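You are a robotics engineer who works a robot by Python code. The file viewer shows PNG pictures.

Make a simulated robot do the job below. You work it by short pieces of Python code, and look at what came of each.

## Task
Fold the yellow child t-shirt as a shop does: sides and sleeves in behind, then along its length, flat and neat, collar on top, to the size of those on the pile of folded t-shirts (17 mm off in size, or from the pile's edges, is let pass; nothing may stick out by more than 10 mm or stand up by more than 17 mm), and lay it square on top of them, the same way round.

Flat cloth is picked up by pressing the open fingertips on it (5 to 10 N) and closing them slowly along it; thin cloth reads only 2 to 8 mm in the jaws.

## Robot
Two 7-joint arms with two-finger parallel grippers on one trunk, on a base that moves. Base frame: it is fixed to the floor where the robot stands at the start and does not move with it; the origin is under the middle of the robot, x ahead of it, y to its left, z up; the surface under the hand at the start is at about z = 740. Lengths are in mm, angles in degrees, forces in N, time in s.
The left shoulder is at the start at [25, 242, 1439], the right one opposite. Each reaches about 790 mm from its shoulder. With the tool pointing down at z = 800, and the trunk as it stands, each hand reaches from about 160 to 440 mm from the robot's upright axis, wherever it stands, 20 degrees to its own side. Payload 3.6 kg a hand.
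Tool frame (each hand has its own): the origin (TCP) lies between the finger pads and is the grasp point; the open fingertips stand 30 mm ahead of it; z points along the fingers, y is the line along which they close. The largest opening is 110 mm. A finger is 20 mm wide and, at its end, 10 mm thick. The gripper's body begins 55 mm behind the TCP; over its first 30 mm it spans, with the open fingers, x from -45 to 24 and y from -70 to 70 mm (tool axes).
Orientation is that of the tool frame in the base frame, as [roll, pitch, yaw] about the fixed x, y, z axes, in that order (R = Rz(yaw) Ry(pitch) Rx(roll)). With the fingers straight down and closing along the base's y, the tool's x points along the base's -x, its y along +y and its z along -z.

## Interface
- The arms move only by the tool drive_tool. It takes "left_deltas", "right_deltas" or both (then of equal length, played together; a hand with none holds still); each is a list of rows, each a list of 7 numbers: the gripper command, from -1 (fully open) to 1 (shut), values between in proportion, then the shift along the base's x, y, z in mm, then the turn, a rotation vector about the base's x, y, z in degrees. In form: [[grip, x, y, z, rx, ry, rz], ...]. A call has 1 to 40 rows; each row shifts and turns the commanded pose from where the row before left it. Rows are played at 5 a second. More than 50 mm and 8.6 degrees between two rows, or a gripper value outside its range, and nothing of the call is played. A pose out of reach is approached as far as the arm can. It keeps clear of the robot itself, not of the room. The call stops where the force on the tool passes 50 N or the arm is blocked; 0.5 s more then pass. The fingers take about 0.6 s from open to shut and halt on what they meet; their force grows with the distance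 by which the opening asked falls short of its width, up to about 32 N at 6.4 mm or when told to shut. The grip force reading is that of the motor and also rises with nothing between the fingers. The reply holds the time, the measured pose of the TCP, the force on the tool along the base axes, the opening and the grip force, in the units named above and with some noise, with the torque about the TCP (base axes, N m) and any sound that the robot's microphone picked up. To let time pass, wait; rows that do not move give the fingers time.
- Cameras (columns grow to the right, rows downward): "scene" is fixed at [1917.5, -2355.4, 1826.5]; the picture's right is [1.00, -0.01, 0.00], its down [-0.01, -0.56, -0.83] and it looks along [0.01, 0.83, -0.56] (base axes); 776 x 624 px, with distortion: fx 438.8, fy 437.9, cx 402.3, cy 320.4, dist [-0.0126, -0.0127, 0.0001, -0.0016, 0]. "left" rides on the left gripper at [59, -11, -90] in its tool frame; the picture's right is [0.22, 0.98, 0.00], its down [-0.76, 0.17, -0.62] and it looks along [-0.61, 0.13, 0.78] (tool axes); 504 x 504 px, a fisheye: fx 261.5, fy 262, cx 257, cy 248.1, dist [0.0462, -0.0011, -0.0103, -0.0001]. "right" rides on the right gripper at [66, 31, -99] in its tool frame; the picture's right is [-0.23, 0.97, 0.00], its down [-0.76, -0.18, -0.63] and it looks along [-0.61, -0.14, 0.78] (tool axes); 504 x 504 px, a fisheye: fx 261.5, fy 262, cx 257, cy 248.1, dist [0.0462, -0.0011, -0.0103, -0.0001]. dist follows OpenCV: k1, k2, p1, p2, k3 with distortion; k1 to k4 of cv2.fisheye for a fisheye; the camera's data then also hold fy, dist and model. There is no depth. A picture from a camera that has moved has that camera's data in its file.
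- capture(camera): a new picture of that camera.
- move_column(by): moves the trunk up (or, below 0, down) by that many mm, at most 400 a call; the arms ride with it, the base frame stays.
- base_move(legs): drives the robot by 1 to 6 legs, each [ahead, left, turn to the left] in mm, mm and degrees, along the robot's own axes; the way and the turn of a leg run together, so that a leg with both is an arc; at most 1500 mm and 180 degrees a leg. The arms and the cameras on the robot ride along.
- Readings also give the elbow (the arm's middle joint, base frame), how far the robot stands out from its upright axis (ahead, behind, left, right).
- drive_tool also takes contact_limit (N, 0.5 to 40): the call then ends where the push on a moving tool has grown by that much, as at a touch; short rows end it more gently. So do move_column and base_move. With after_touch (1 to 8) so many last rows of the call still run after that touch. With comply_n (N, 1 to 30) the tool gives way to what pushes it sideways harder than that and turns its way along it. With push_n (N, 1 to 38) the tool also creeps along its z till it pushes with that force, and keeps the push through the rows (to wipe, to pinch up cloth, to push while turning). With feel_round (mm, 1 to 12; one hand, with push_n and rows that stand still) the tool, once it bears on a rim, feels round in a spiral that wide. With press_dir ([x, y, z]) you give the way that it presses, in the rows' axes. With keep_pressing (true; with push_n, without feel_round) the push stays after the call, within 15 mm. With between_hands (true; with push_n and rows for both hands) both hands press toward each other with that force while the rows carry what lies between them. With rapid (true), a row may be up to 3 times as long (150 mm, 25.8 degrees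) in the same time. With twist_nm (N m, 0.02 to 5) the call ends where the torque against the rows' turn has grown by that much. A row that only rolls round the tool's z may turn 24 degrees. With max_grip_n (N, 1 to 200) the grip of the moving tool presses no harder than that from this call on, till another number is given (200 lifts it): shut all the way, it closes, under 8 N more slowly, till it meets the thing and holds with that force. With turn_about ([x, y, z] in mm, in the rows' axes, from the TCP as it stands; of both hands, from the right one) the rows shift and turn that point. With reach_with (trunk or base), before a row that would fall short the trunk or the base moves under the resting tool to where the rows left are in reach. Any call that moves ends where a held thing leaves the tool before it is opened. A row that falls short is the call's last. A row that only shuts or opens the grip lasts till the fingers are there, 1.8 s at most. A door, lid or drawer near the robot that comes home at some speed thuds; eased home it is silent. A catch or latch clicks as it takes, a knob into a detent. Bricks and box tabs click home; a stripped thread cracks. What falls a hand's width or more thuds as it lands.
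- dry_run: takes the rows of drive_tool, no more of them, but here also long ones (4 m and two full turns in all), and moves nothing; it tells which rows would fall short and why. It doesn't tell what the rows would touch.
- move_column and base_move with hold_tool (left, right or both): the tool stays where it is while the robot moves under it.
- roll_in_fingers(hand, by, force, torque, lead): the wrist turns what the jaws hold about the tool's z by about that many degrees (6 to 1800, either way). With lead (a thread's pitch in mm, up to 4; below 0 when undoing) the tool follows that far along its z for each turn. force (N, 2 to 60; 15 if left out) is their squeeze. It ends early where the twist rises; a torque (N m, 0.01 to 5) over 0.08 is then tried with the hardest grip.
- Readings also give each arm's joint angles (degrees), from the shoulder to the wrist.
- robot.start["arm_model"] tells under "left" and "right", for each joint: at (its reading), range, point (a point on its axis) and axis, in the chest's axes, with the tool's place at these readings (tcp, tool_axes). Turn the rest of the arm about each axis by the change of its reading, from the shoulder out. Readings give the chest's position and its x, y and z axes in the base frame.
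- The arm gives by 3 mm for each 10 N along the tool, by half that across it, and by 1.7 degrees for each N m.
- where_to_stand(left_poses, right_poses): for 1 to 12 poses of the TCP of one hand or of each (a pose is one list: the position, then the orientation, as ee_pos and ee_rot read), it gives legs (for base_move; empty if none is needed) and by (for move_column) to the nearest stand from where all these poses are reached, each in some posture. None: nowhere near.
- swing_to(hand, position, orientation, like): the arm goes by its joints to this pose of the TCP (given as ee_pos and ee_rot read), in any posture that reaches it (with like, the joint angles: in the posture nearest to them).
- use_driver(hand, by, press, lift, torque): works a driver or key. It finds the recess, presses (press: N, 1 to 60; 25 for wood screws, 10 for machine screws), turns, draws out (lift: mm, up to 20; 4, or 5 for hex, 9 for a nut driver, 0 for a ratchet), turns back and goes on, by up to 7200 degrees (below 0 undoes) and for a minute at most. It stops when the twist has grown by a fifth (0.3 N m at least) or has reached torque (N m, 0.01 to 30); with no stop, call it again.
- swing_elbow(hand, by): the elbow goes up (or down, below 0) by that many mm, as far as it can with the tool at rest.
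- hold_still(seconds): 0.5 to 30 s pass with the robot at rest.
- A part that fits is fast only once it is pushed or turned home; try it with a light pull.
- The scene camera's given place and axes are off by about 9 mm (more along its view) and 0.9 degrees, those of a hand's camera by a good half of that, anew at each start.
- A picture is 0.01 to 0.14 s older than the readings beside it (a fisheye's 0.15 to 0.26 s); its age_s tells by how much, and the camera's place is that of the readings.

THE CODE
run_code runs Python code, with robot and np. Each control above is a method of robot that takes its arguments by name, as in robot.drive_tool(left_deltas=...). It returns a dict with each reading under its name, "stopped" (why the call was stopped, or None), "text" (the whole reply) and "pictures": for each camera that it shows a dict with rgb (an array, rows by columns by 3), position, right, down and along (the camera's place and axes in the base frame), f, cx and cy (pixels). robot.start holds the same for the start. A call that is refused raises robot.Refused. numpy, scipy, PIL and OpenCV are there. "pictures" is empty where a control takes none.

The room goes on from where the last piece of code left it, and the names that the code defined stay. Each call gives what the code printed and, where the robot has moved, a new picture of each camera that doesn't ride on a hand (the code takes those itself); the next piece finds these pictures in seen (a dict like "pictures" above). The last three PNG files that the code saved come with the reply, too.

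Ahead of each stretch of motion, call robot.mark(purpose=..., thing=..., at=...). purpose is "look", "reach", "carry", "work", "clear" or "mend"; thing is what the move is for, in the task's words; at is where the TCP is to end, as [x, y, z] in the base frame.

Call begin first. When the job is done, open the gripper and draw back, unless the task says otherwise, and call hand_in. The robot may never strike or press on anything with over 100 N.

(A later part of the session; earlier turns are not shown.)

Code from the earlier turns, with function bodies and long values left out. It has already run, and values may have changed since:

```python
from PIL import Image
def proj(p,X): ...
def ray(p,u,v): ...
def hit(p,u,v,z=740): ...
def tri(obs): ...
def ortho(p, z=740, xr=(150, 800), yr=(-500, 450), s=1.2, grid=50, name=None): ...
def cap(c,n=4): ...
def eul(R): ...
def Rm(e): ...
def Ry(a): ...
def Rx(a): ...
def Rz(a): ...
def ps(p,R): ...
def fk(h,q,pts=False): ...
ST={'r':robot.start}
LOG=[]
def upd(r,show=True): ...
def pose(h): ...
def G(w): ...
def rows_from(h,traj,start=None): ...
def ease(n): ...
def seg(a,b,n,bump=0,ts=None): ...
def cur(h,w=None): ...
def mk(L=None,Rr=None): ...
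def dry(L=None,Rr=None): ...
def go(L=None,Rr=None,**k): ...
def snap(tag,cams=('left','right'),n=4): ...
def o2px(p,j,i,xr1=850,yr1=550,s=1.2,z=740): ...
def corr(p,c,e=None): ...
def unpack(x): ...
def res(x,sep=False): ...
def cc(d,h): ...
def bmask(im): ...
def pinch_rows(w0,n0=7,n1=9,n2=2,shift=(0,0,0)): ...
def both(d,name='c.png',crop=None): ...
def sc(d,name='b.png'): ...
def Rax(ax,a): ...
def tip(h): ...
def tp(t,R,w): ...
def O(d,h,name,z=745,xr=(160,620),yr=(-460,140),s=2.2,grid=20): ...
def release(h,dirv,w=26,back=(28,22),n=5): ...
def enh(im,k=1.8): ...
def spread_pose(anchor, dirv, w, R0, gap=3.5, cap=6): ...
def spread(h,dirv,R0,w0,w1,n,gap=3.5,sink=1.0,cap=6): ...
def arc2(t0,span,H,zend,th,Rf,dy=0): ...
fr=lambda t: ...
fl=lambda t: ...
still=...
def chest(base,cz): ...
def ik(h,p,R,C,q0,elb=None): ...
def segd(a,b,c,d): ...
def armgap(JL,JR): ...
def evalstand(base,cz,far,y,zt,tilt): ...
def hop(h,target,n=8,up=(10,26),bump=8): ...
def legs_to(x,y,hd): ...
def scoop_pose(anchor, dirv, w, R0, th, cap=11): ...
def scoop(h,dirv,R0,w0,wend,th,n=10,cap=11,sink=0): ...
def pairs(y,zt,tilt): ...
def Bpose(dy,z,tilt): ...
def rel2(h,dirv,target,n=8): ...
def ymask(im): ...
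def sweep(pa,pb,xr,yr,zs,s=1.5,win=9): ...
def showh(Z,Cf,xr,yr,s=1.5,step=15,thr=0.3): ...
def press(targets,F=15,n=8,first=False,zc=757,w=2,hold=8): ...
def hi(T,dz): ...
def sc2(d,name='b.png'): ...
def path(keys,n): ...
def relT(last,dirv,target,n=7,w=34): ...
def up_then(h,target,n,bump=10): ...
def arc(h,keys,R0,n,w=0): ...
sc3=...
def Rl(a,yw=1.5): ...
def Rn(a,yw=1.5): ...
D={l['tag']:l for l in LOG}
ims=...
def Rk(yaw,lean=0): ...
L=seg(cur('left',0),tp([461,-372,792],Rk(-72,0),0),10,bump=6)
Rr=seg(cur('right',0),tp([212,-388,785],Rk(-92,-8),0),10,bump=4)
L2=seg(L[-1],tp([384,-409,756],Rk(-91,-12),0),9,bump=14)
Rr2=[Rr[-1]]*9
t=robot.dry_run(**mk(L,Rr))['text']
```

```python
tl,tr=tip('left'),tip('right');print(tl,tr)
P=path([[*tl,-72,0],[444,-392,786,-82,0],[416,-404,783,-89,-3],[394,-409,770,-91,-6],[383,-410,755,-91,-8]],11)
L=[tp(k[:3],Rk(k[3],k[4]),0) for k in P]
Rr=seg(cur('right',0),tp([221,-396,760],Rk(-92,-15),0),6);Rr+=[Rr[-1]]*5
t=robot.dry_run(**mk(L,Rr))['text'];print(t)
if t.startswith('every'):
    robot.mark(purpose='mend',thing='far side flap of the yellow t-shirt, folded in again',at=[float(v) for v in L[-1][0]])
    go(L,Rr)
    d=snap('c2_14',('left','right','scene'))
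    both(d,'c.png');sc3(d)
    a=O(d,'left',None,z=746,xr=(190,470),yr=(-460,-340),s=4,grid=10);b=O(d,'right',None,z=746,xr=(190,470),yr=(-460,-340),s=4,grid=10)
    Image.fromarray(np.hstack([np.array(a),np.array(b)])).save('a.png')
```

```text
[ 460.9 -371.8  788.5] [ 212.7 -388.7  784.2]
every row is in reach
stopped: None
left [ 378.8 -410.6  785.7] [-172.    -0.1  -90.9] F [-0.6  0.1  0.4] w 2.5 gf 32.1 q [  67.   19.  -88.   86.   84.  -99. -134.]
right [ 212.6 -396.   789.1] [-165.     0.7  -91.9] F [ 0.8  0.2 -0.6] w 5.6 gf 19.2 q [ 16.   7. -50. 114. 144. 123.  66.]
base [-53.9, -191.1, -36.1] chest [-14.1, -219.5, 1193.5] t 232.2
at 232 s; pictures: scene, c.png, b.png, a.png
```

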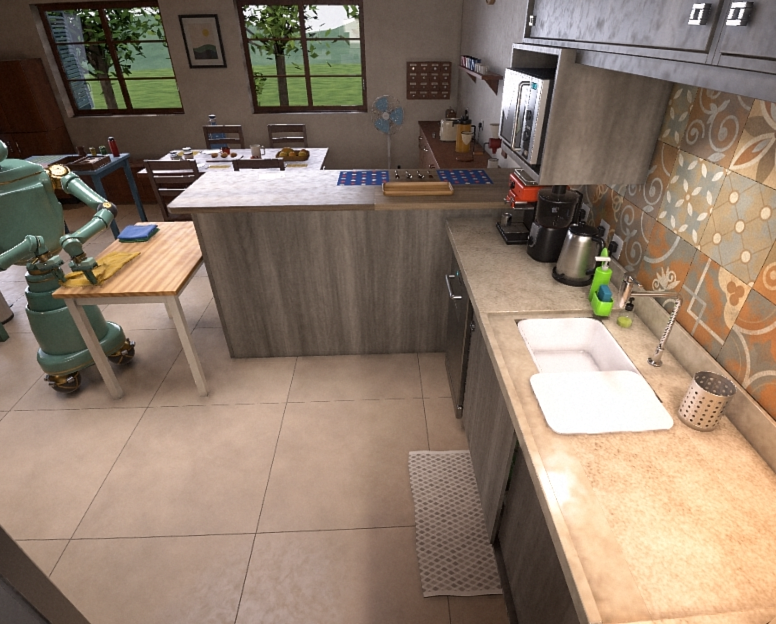

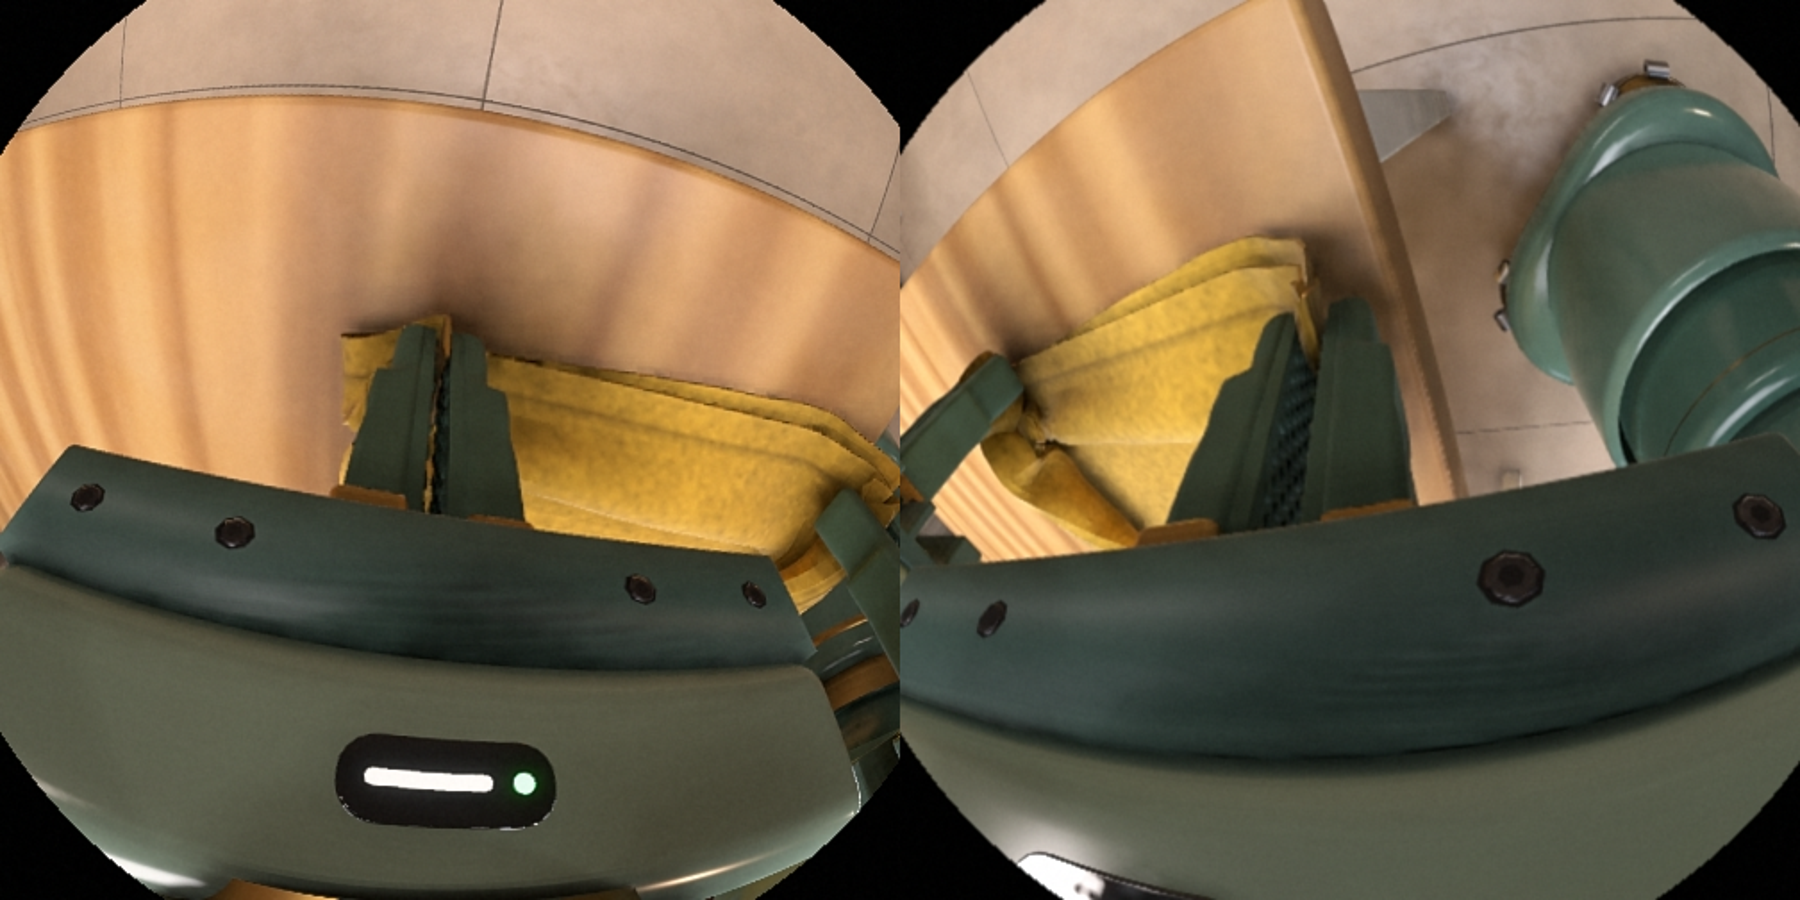

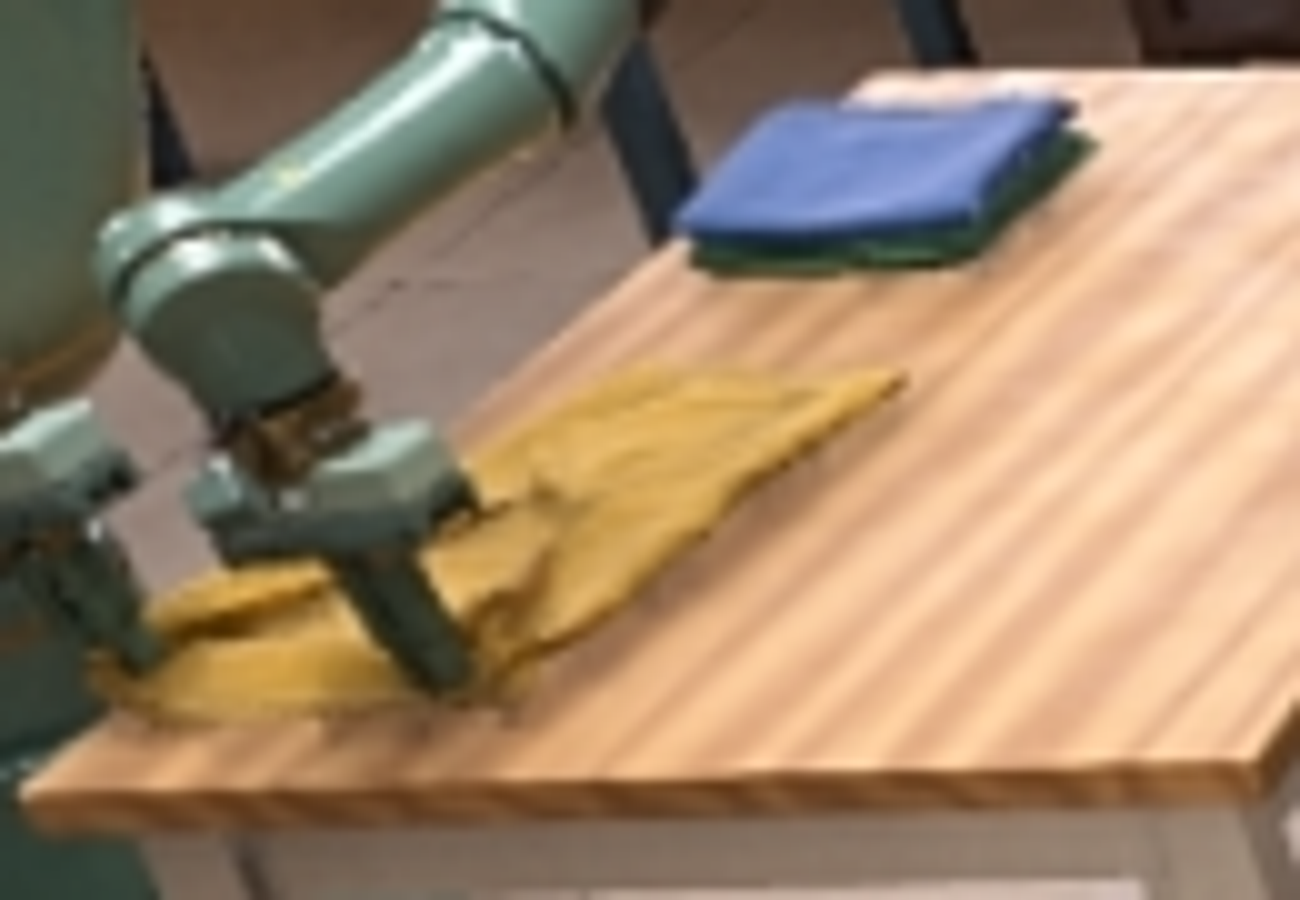

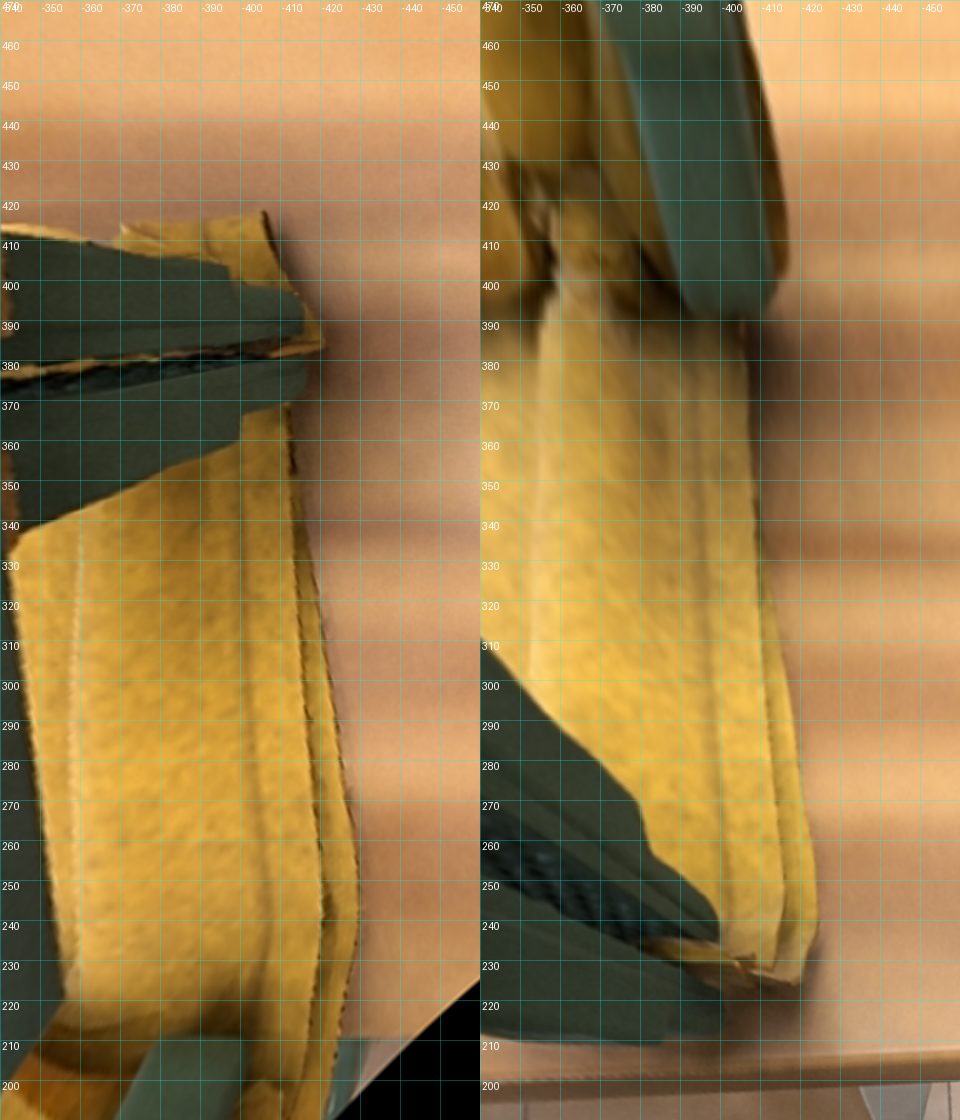

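```python
L=seg(cur('left',0),tp([383,-436,756],Rk(-91,-3),0),5,bump=3)
Rr=seg(cur('right',0),tp([238,-428,767],Rk(-92,-15),0),5)
t=robot.dry_run(**mk(L,Rr))['text'];print(t)
if t.startswith('every'):
    robot.mark(purpose='mend',thing='hem of the yellow t-shirt, drawn straight',at=[float(v) for v in L[-1][0]])
    go(L,Rr)
    d=snap('c2_15',('left','right','scene'))
    both(d,'c.png');sc3(d)
    a=O(d,'left',None,z=746,xr=(190,470),yr=(-480,-340),s=3.5,grid=10);b=O(d,'right',None,z=746,xr=(190,470),yr=(-480,-340),s=3.5,grid=10)
    Image.fromarray(np.hstack([np.array(a),np.array(b)])).save('a.png')
```

```text
every row is in reach
stopped: None
left [ 381.2 -435.6  786.2] [-176.9    0.2  -90.8] F [-0.3  0.2 -0.1] w 2.5 gf 31.8 q [  68.   14.  -85.   76.   88.  -97. -142.]
right [ 230.2 -427.7  795.6] [-165.1    0.7  -91.9] F [0.8 0.3 0.1] w 5.6 gf 19.5 q [ 18.   6. -44. 112. 147. 124.  61.]
base [-53.9, -191.1, -36.1] chest [-14.3, -219.3, 1194.0] t 233.5
at 234 s; pictures: scene, c.png, b.png, a.png
```

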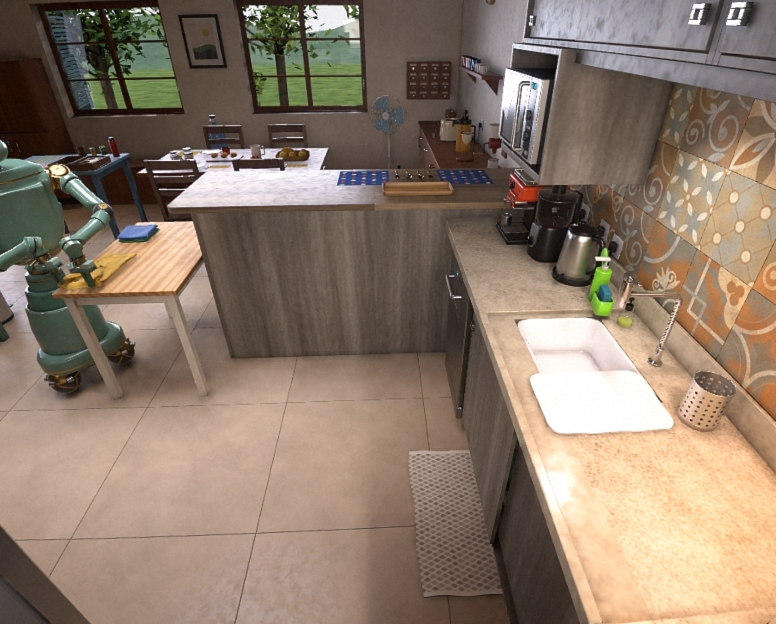

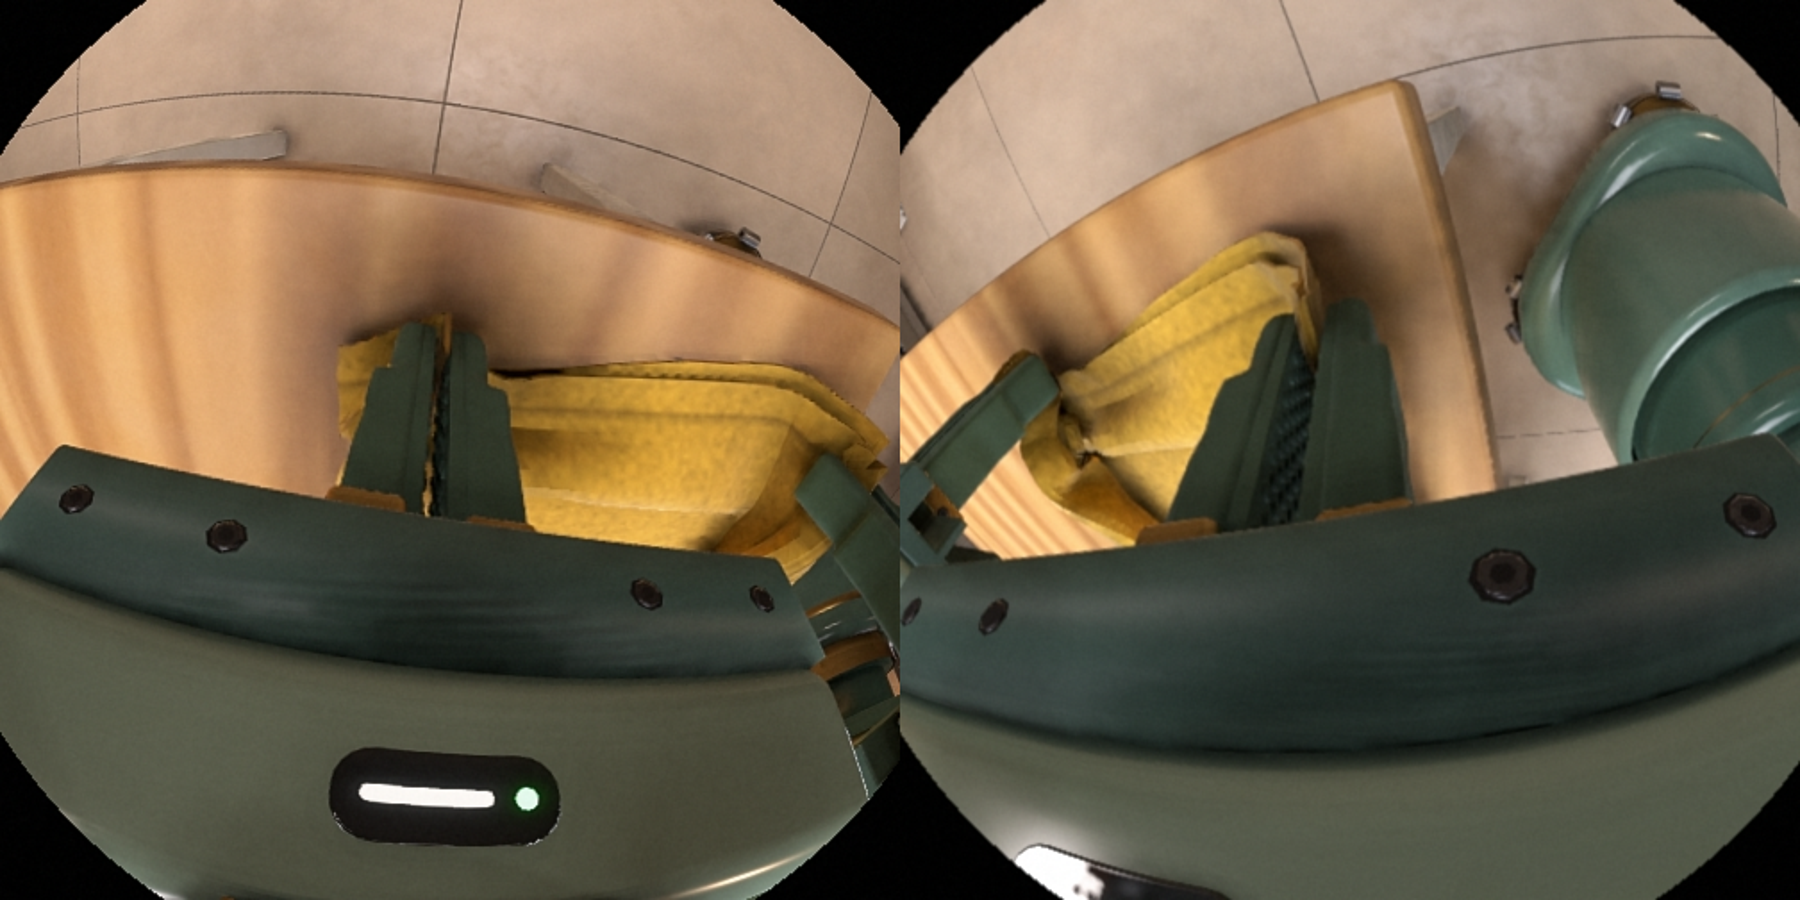

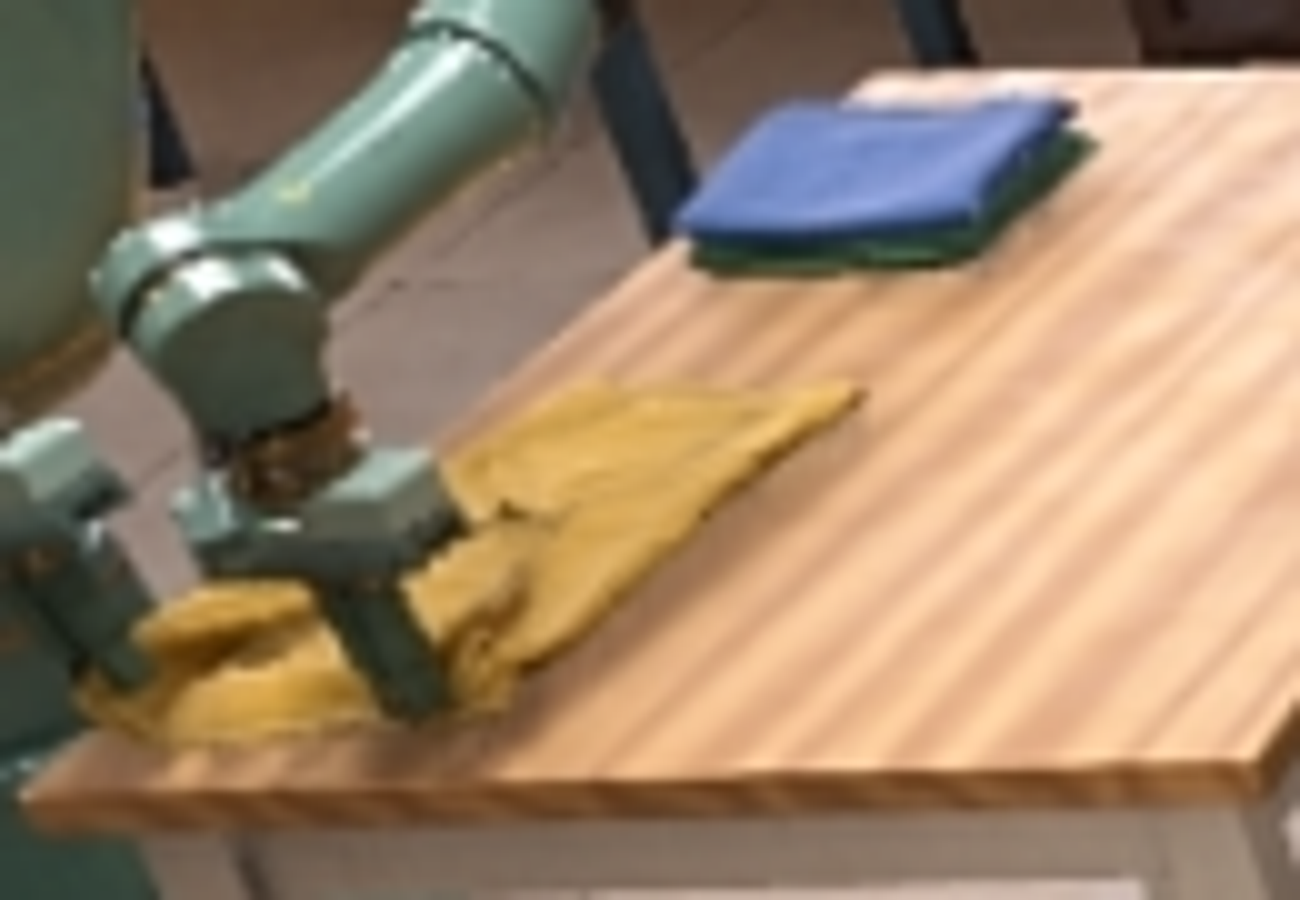

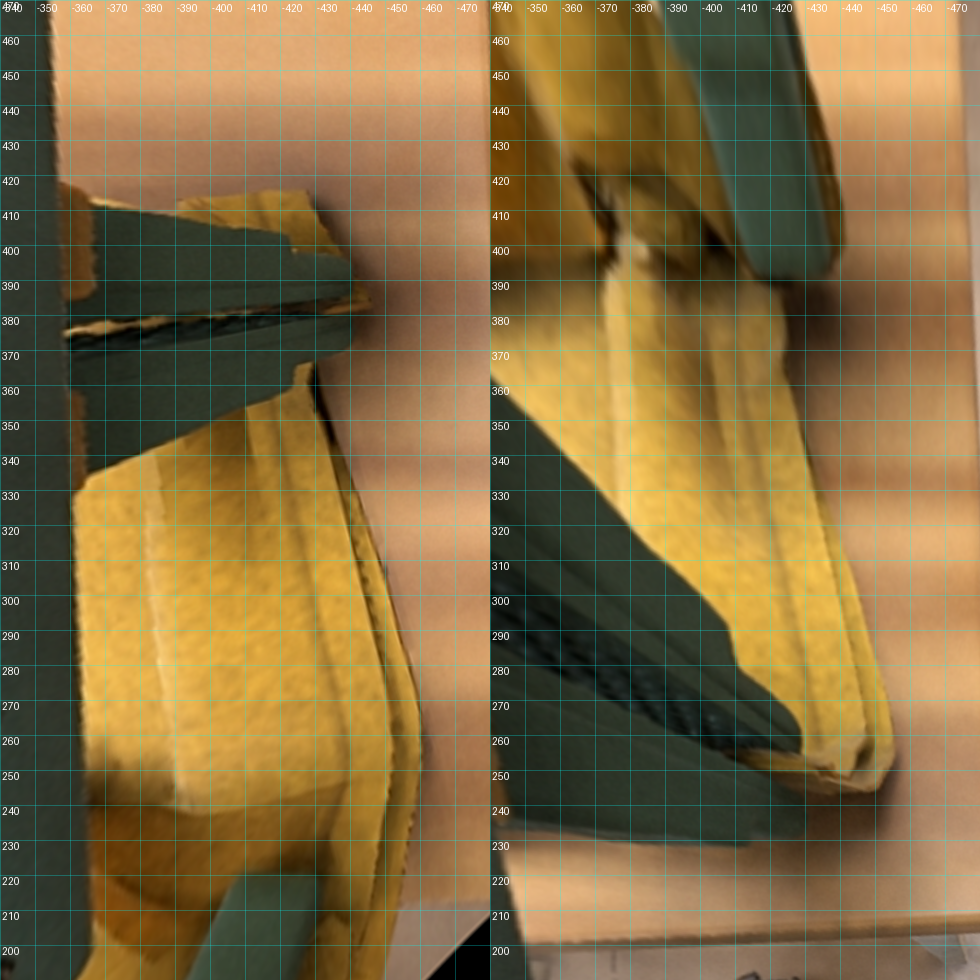

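```python
e=snap('c2_15b',('left','right'),n=8)
Image.fromarray(e['right']['rgb'][170:330,0:200]).resize((1400,1120),Image.BICUBIC).save('a.png')
Image.fromarray(e['left']['rgb'][160:340,160:504]).resize((1720,900),Image.BICUBIC).save('c.png')
s=cap('scene',8);Image.fromarray(s['rgb'][250:295,55:140]).resize((1530,810),Image.LANCZOS).save('b.png')
```

```text
at 234 s; pictures: a.png, c.png, b.png
```

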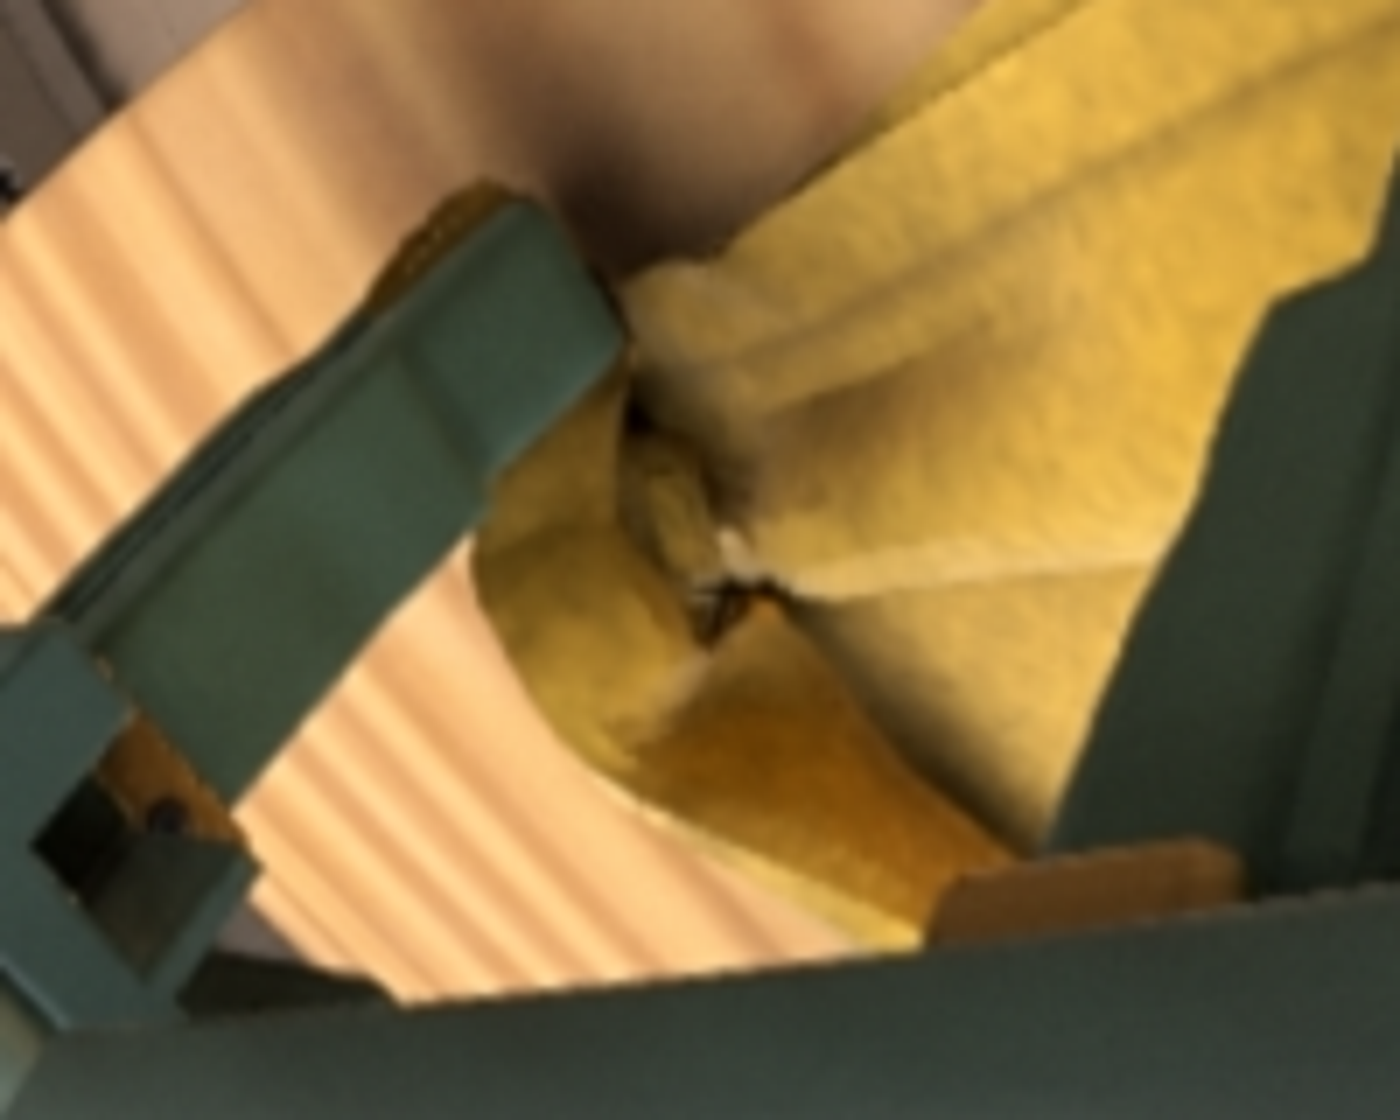

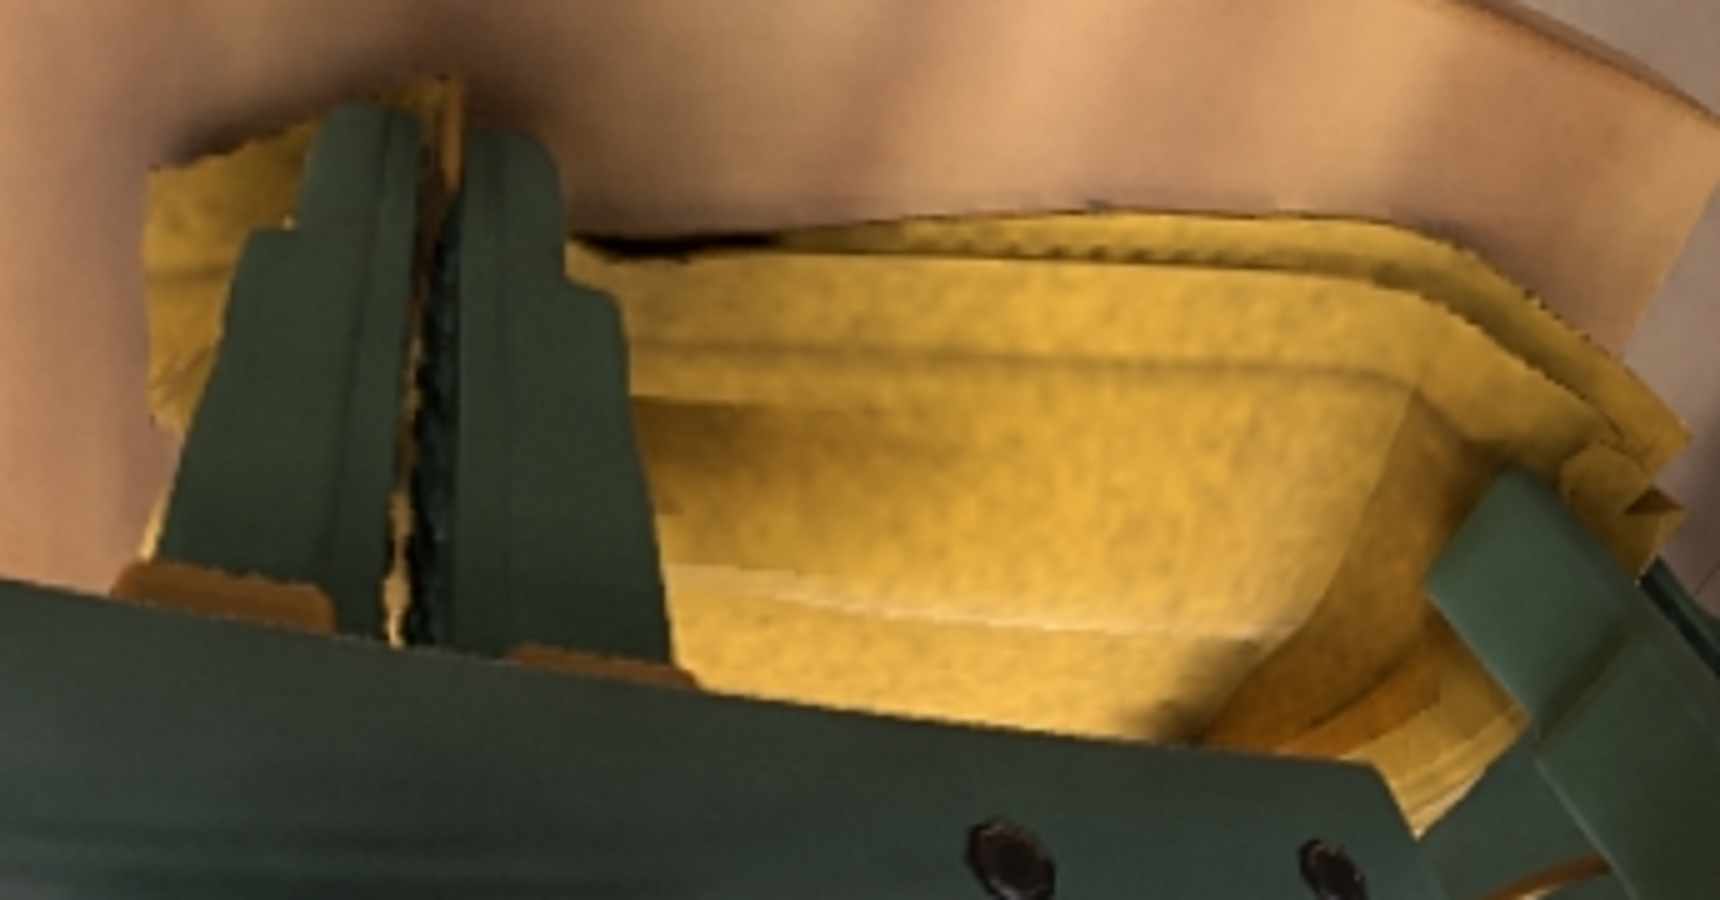

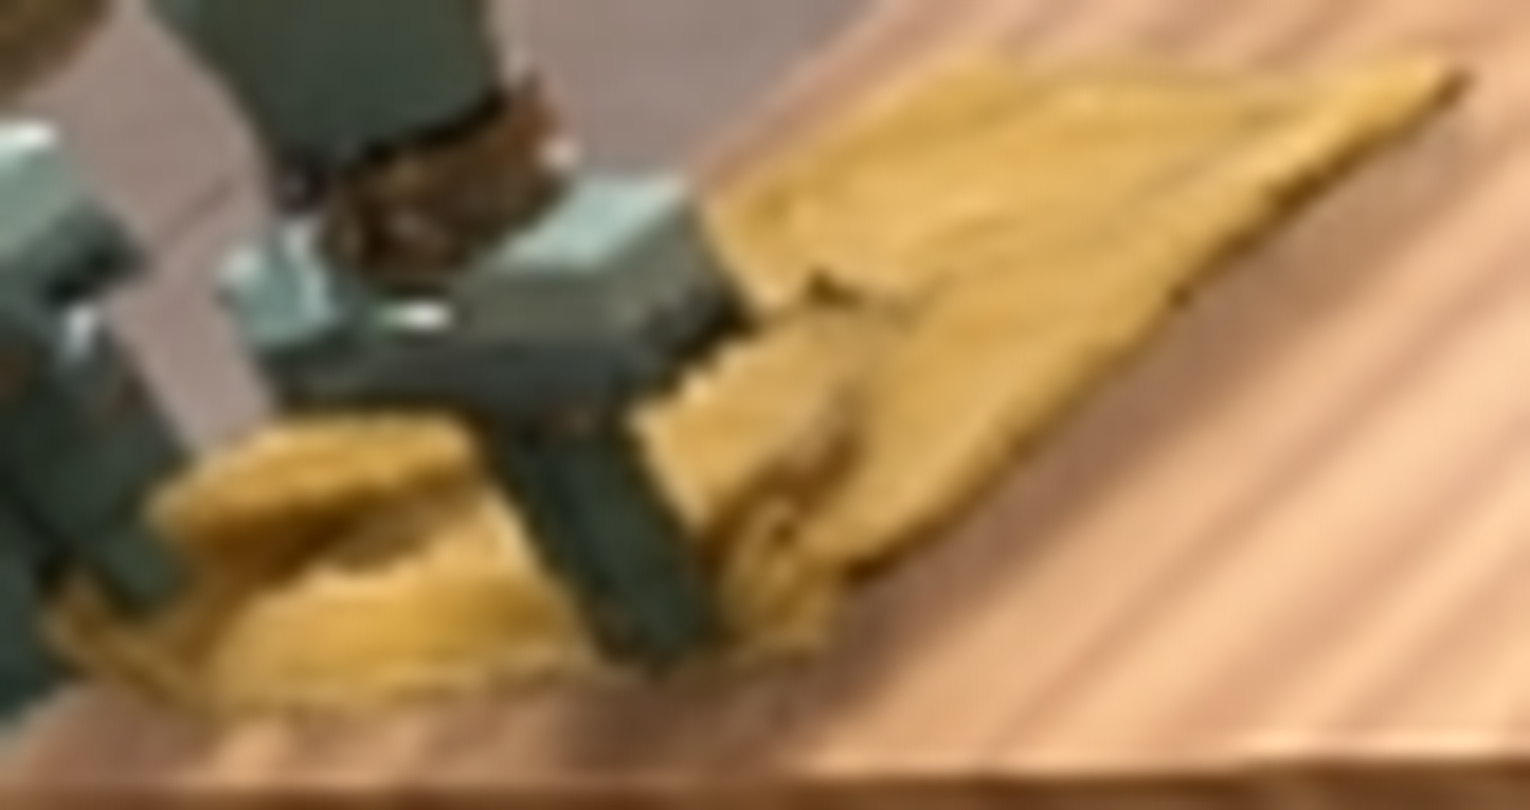

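```python
tl=tip('left')
L=[tp(tl+[-1,0,0],Rk(-91,-3),12),tp(tl+[-5,0,-1],Rk(-91,-2),20),tp(tl+[-16,0,-2],Rk(-91,0),20),tp(tl+[-28,1,0],Rk(-91,2),20),tp(tl+[-32,6,14],Rk(-91,2),20),tp(tl+[-34,20,40],Rk(-91,1),24)]
L+=seg(L[-1],tp([335,-292,815],Rk(-92,0),96),7,bump=8)
t=robot.dry_run(**mk(L))['text'];print(t)
if t.startswith('every'):
    robot.mark(purpose='mend',thing='yellow t-shirt, held down to draw out a ridge',at=[float(v) for v in L[-1][0]])
    go(L)
    d=snap('c2_16',('left','right','scene'))
    both(d,'c.png');sc3(d)
    O(d,'left','a.png',z=748,xr=(190,470),yr=(-480,-180),s=3.5,grid=10)
```

```text
every row is in reach
stopped: None
left [ 335.1 -291.8  844.3] [179.7   0.  -92.2] F [-0.5 -0.1 -0.1] w 95.8 gf 0.0 q [  69.   41.  -87.  119.   95. -104. -125.]
right [ 230.  -427.7  795.4] [-165.     0.7  -91.9] F [ 0.9  0.1 -0.5] w 5.6 gf 19.2 q [ 18.   6. -44. 112. 147. 124.  61.]
base [-53.9, -191.1, -36.1] chest [-14.2, -219.4, 1194.0] t 236.8
at 237 s; pictures: scene, c.png, b.png, a.png
```

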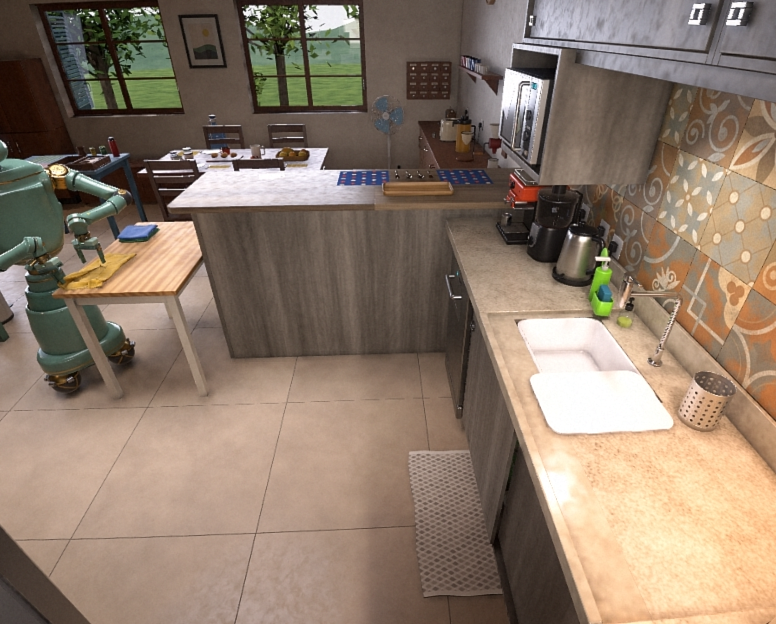

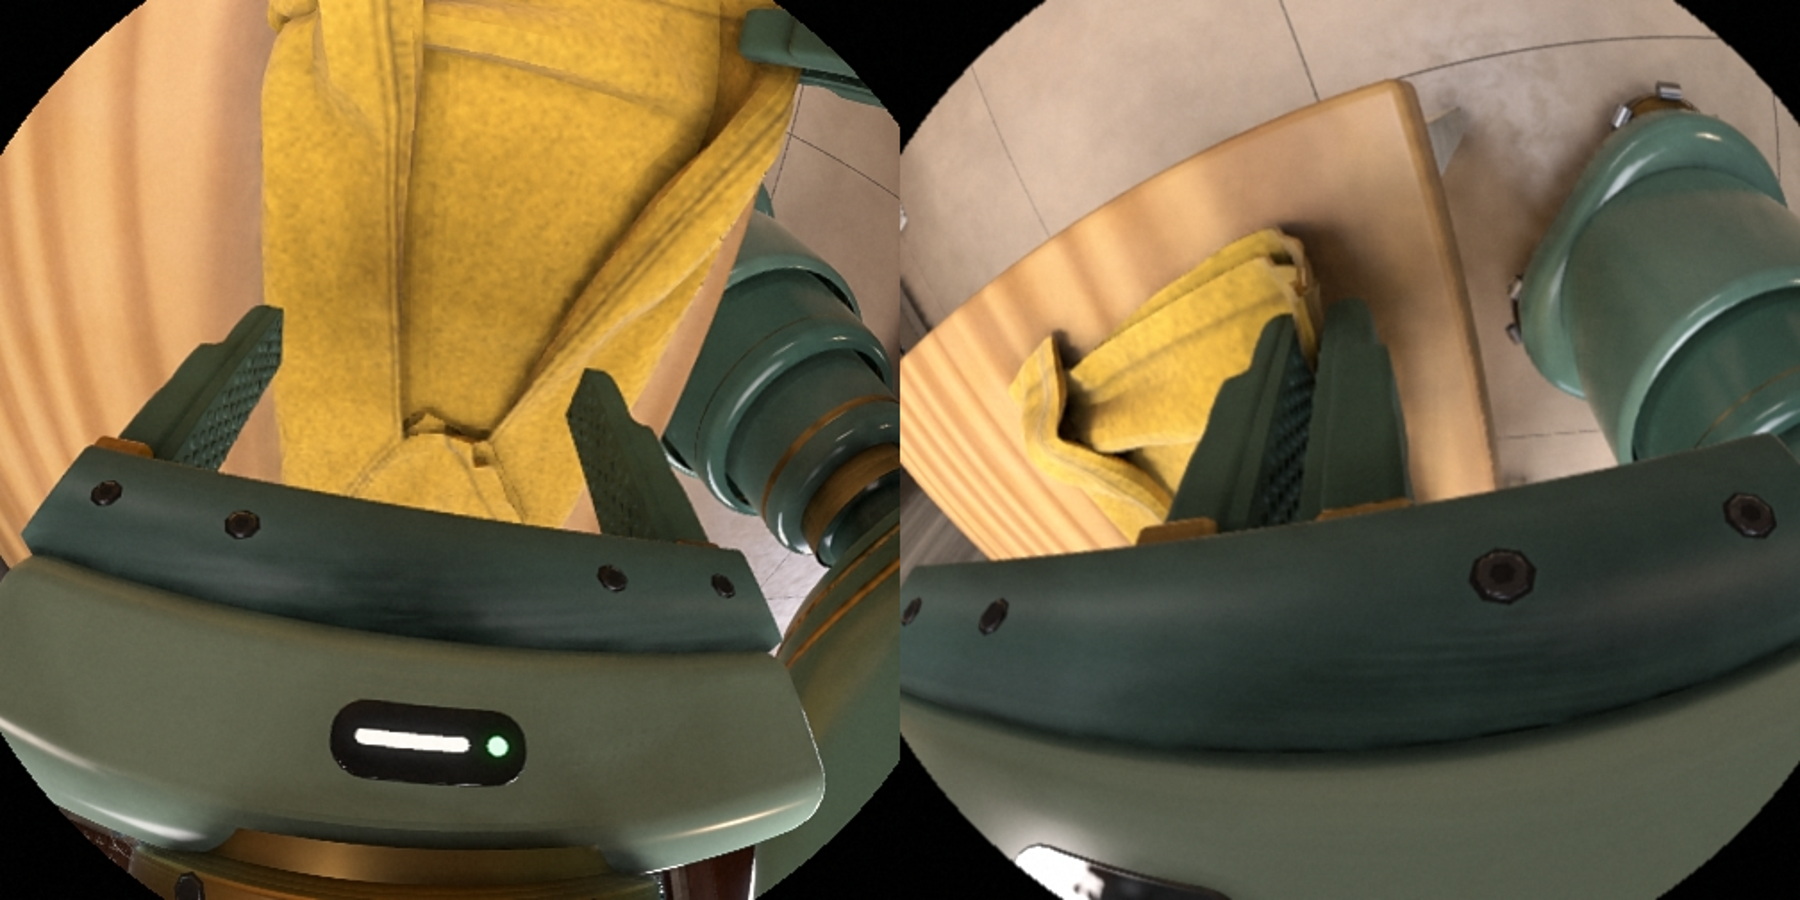

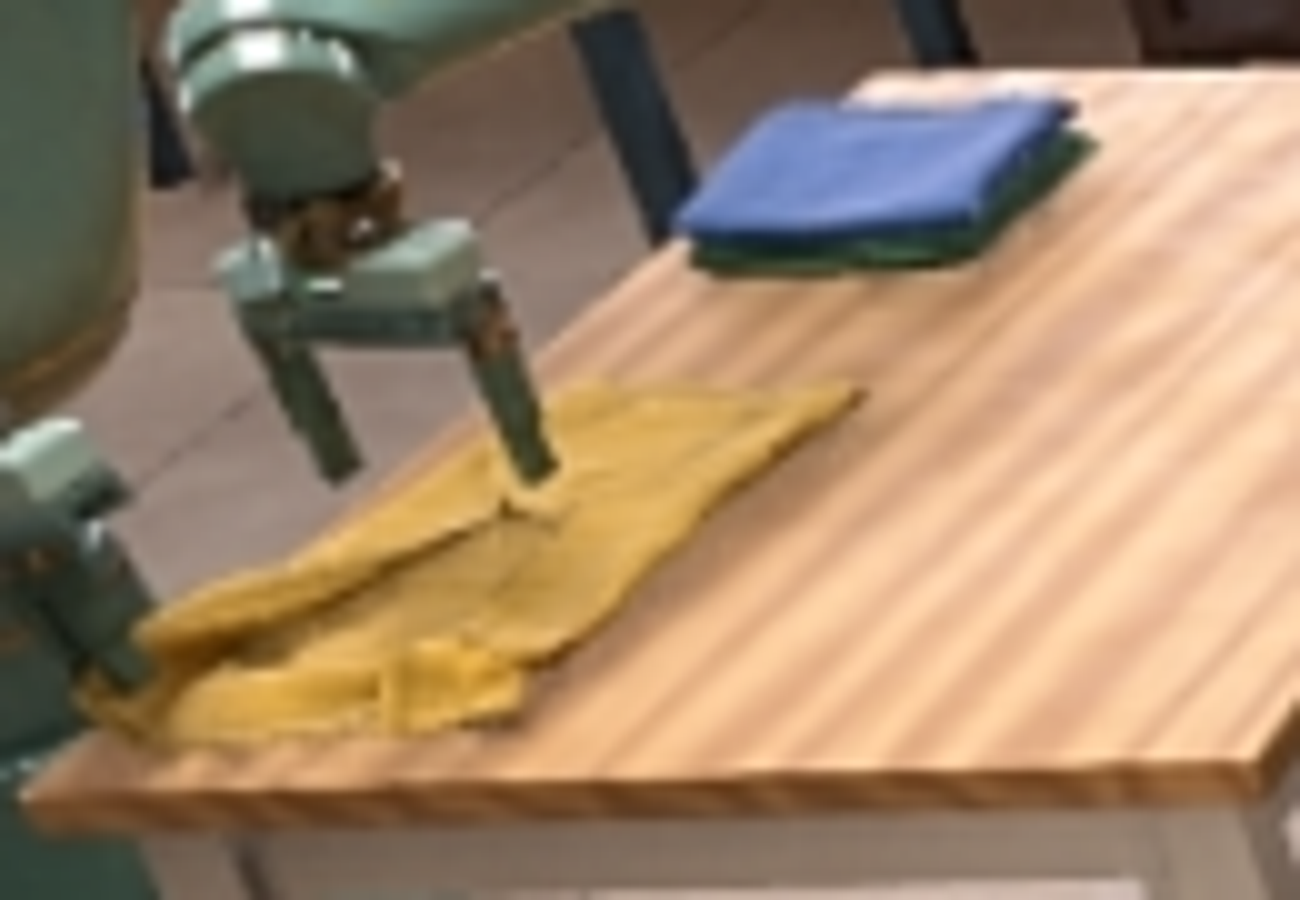

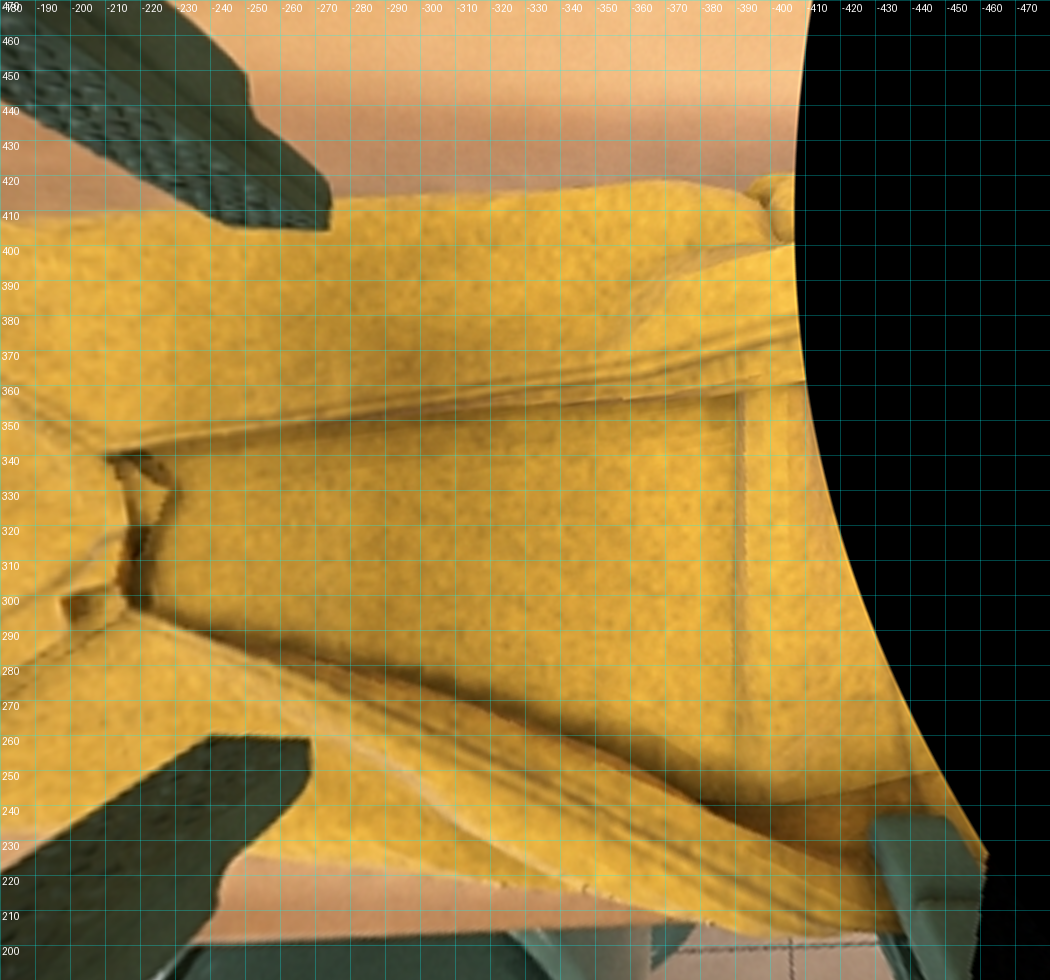

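```python
TL=tp([352,-298,749],Rk(-90,-1.8),58)
L=seg(cur('left'),hi(TL,8),5)+[hi(TL,3),TL]
robot.mark(purpose='mend',thing='yellow t-shirt, held down to draw out a ridge',at=[float(v) for v in TL[0]])
upd(robot.drive_tool(**mk(L)),False)
upd(robot.drive_tool(left_deltas=still(58,5),push_n=10),False);print(tip('left'),ST['r']['left_contact_force'])
tr=tip('right')
P=path([[*tr,-92,-15],[250,-432,772,-91,-4],[266,-437,768,-90,10],[277,-440,756,-89,22]],8)
Rr=[tp(k[:3],Rk(k[3],k[4]),0) for k in P]
t=robot.dry_run(**mk(None,Rr))['text'];print(t)
if t.startswith('every'):
    robot.mark(purpose='mend',thing='near side flap of the yellow t-shirt, folded in again',at=[float(v) for v in Rr[-1][0]])
    go(None,Rr)
    d=snap('c2_17',('left','right','scene'))
    both(d,'c.png');sc3(d)
    a=O(d,'left',None,z=748,xr=(190,470),yr=(-480,-280),s=3.5,grid=10);b=O(d,'right',None,z=748,xr=(190,470),yr=(-480,-280),s=3.5,grid=10)
    Image.fromarray(np.hstack([np.array(a),np.array(b)])).save('a.png')
```

```text
[ 352.7 -298.6  745.1] [0.2, 2.4, 10.2]
every row is in reach
stopped: None
left [ 351.7 -298.7  775.2] [-178.2   -0.1  -90.2] F [0.3 2.3 9.8] w 57.7 gf 0.1 q [  61.   38.  -88.  108.   83.  -96. -132.]
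right [ 288.2 -440.4  783.5] [158.2   0.3 -88.8] F [0.7 0.2 0.3] w 5.6 gf 19.5 q [ 50.  -9. -54.  59. 153. 149.  43.]
base [-53.9, -191.1, -36.1] chest [-14.7, -219.2, 1194.2] t 241.9
at 242 s; pictures: scene, c.png, b.png, a.png
```

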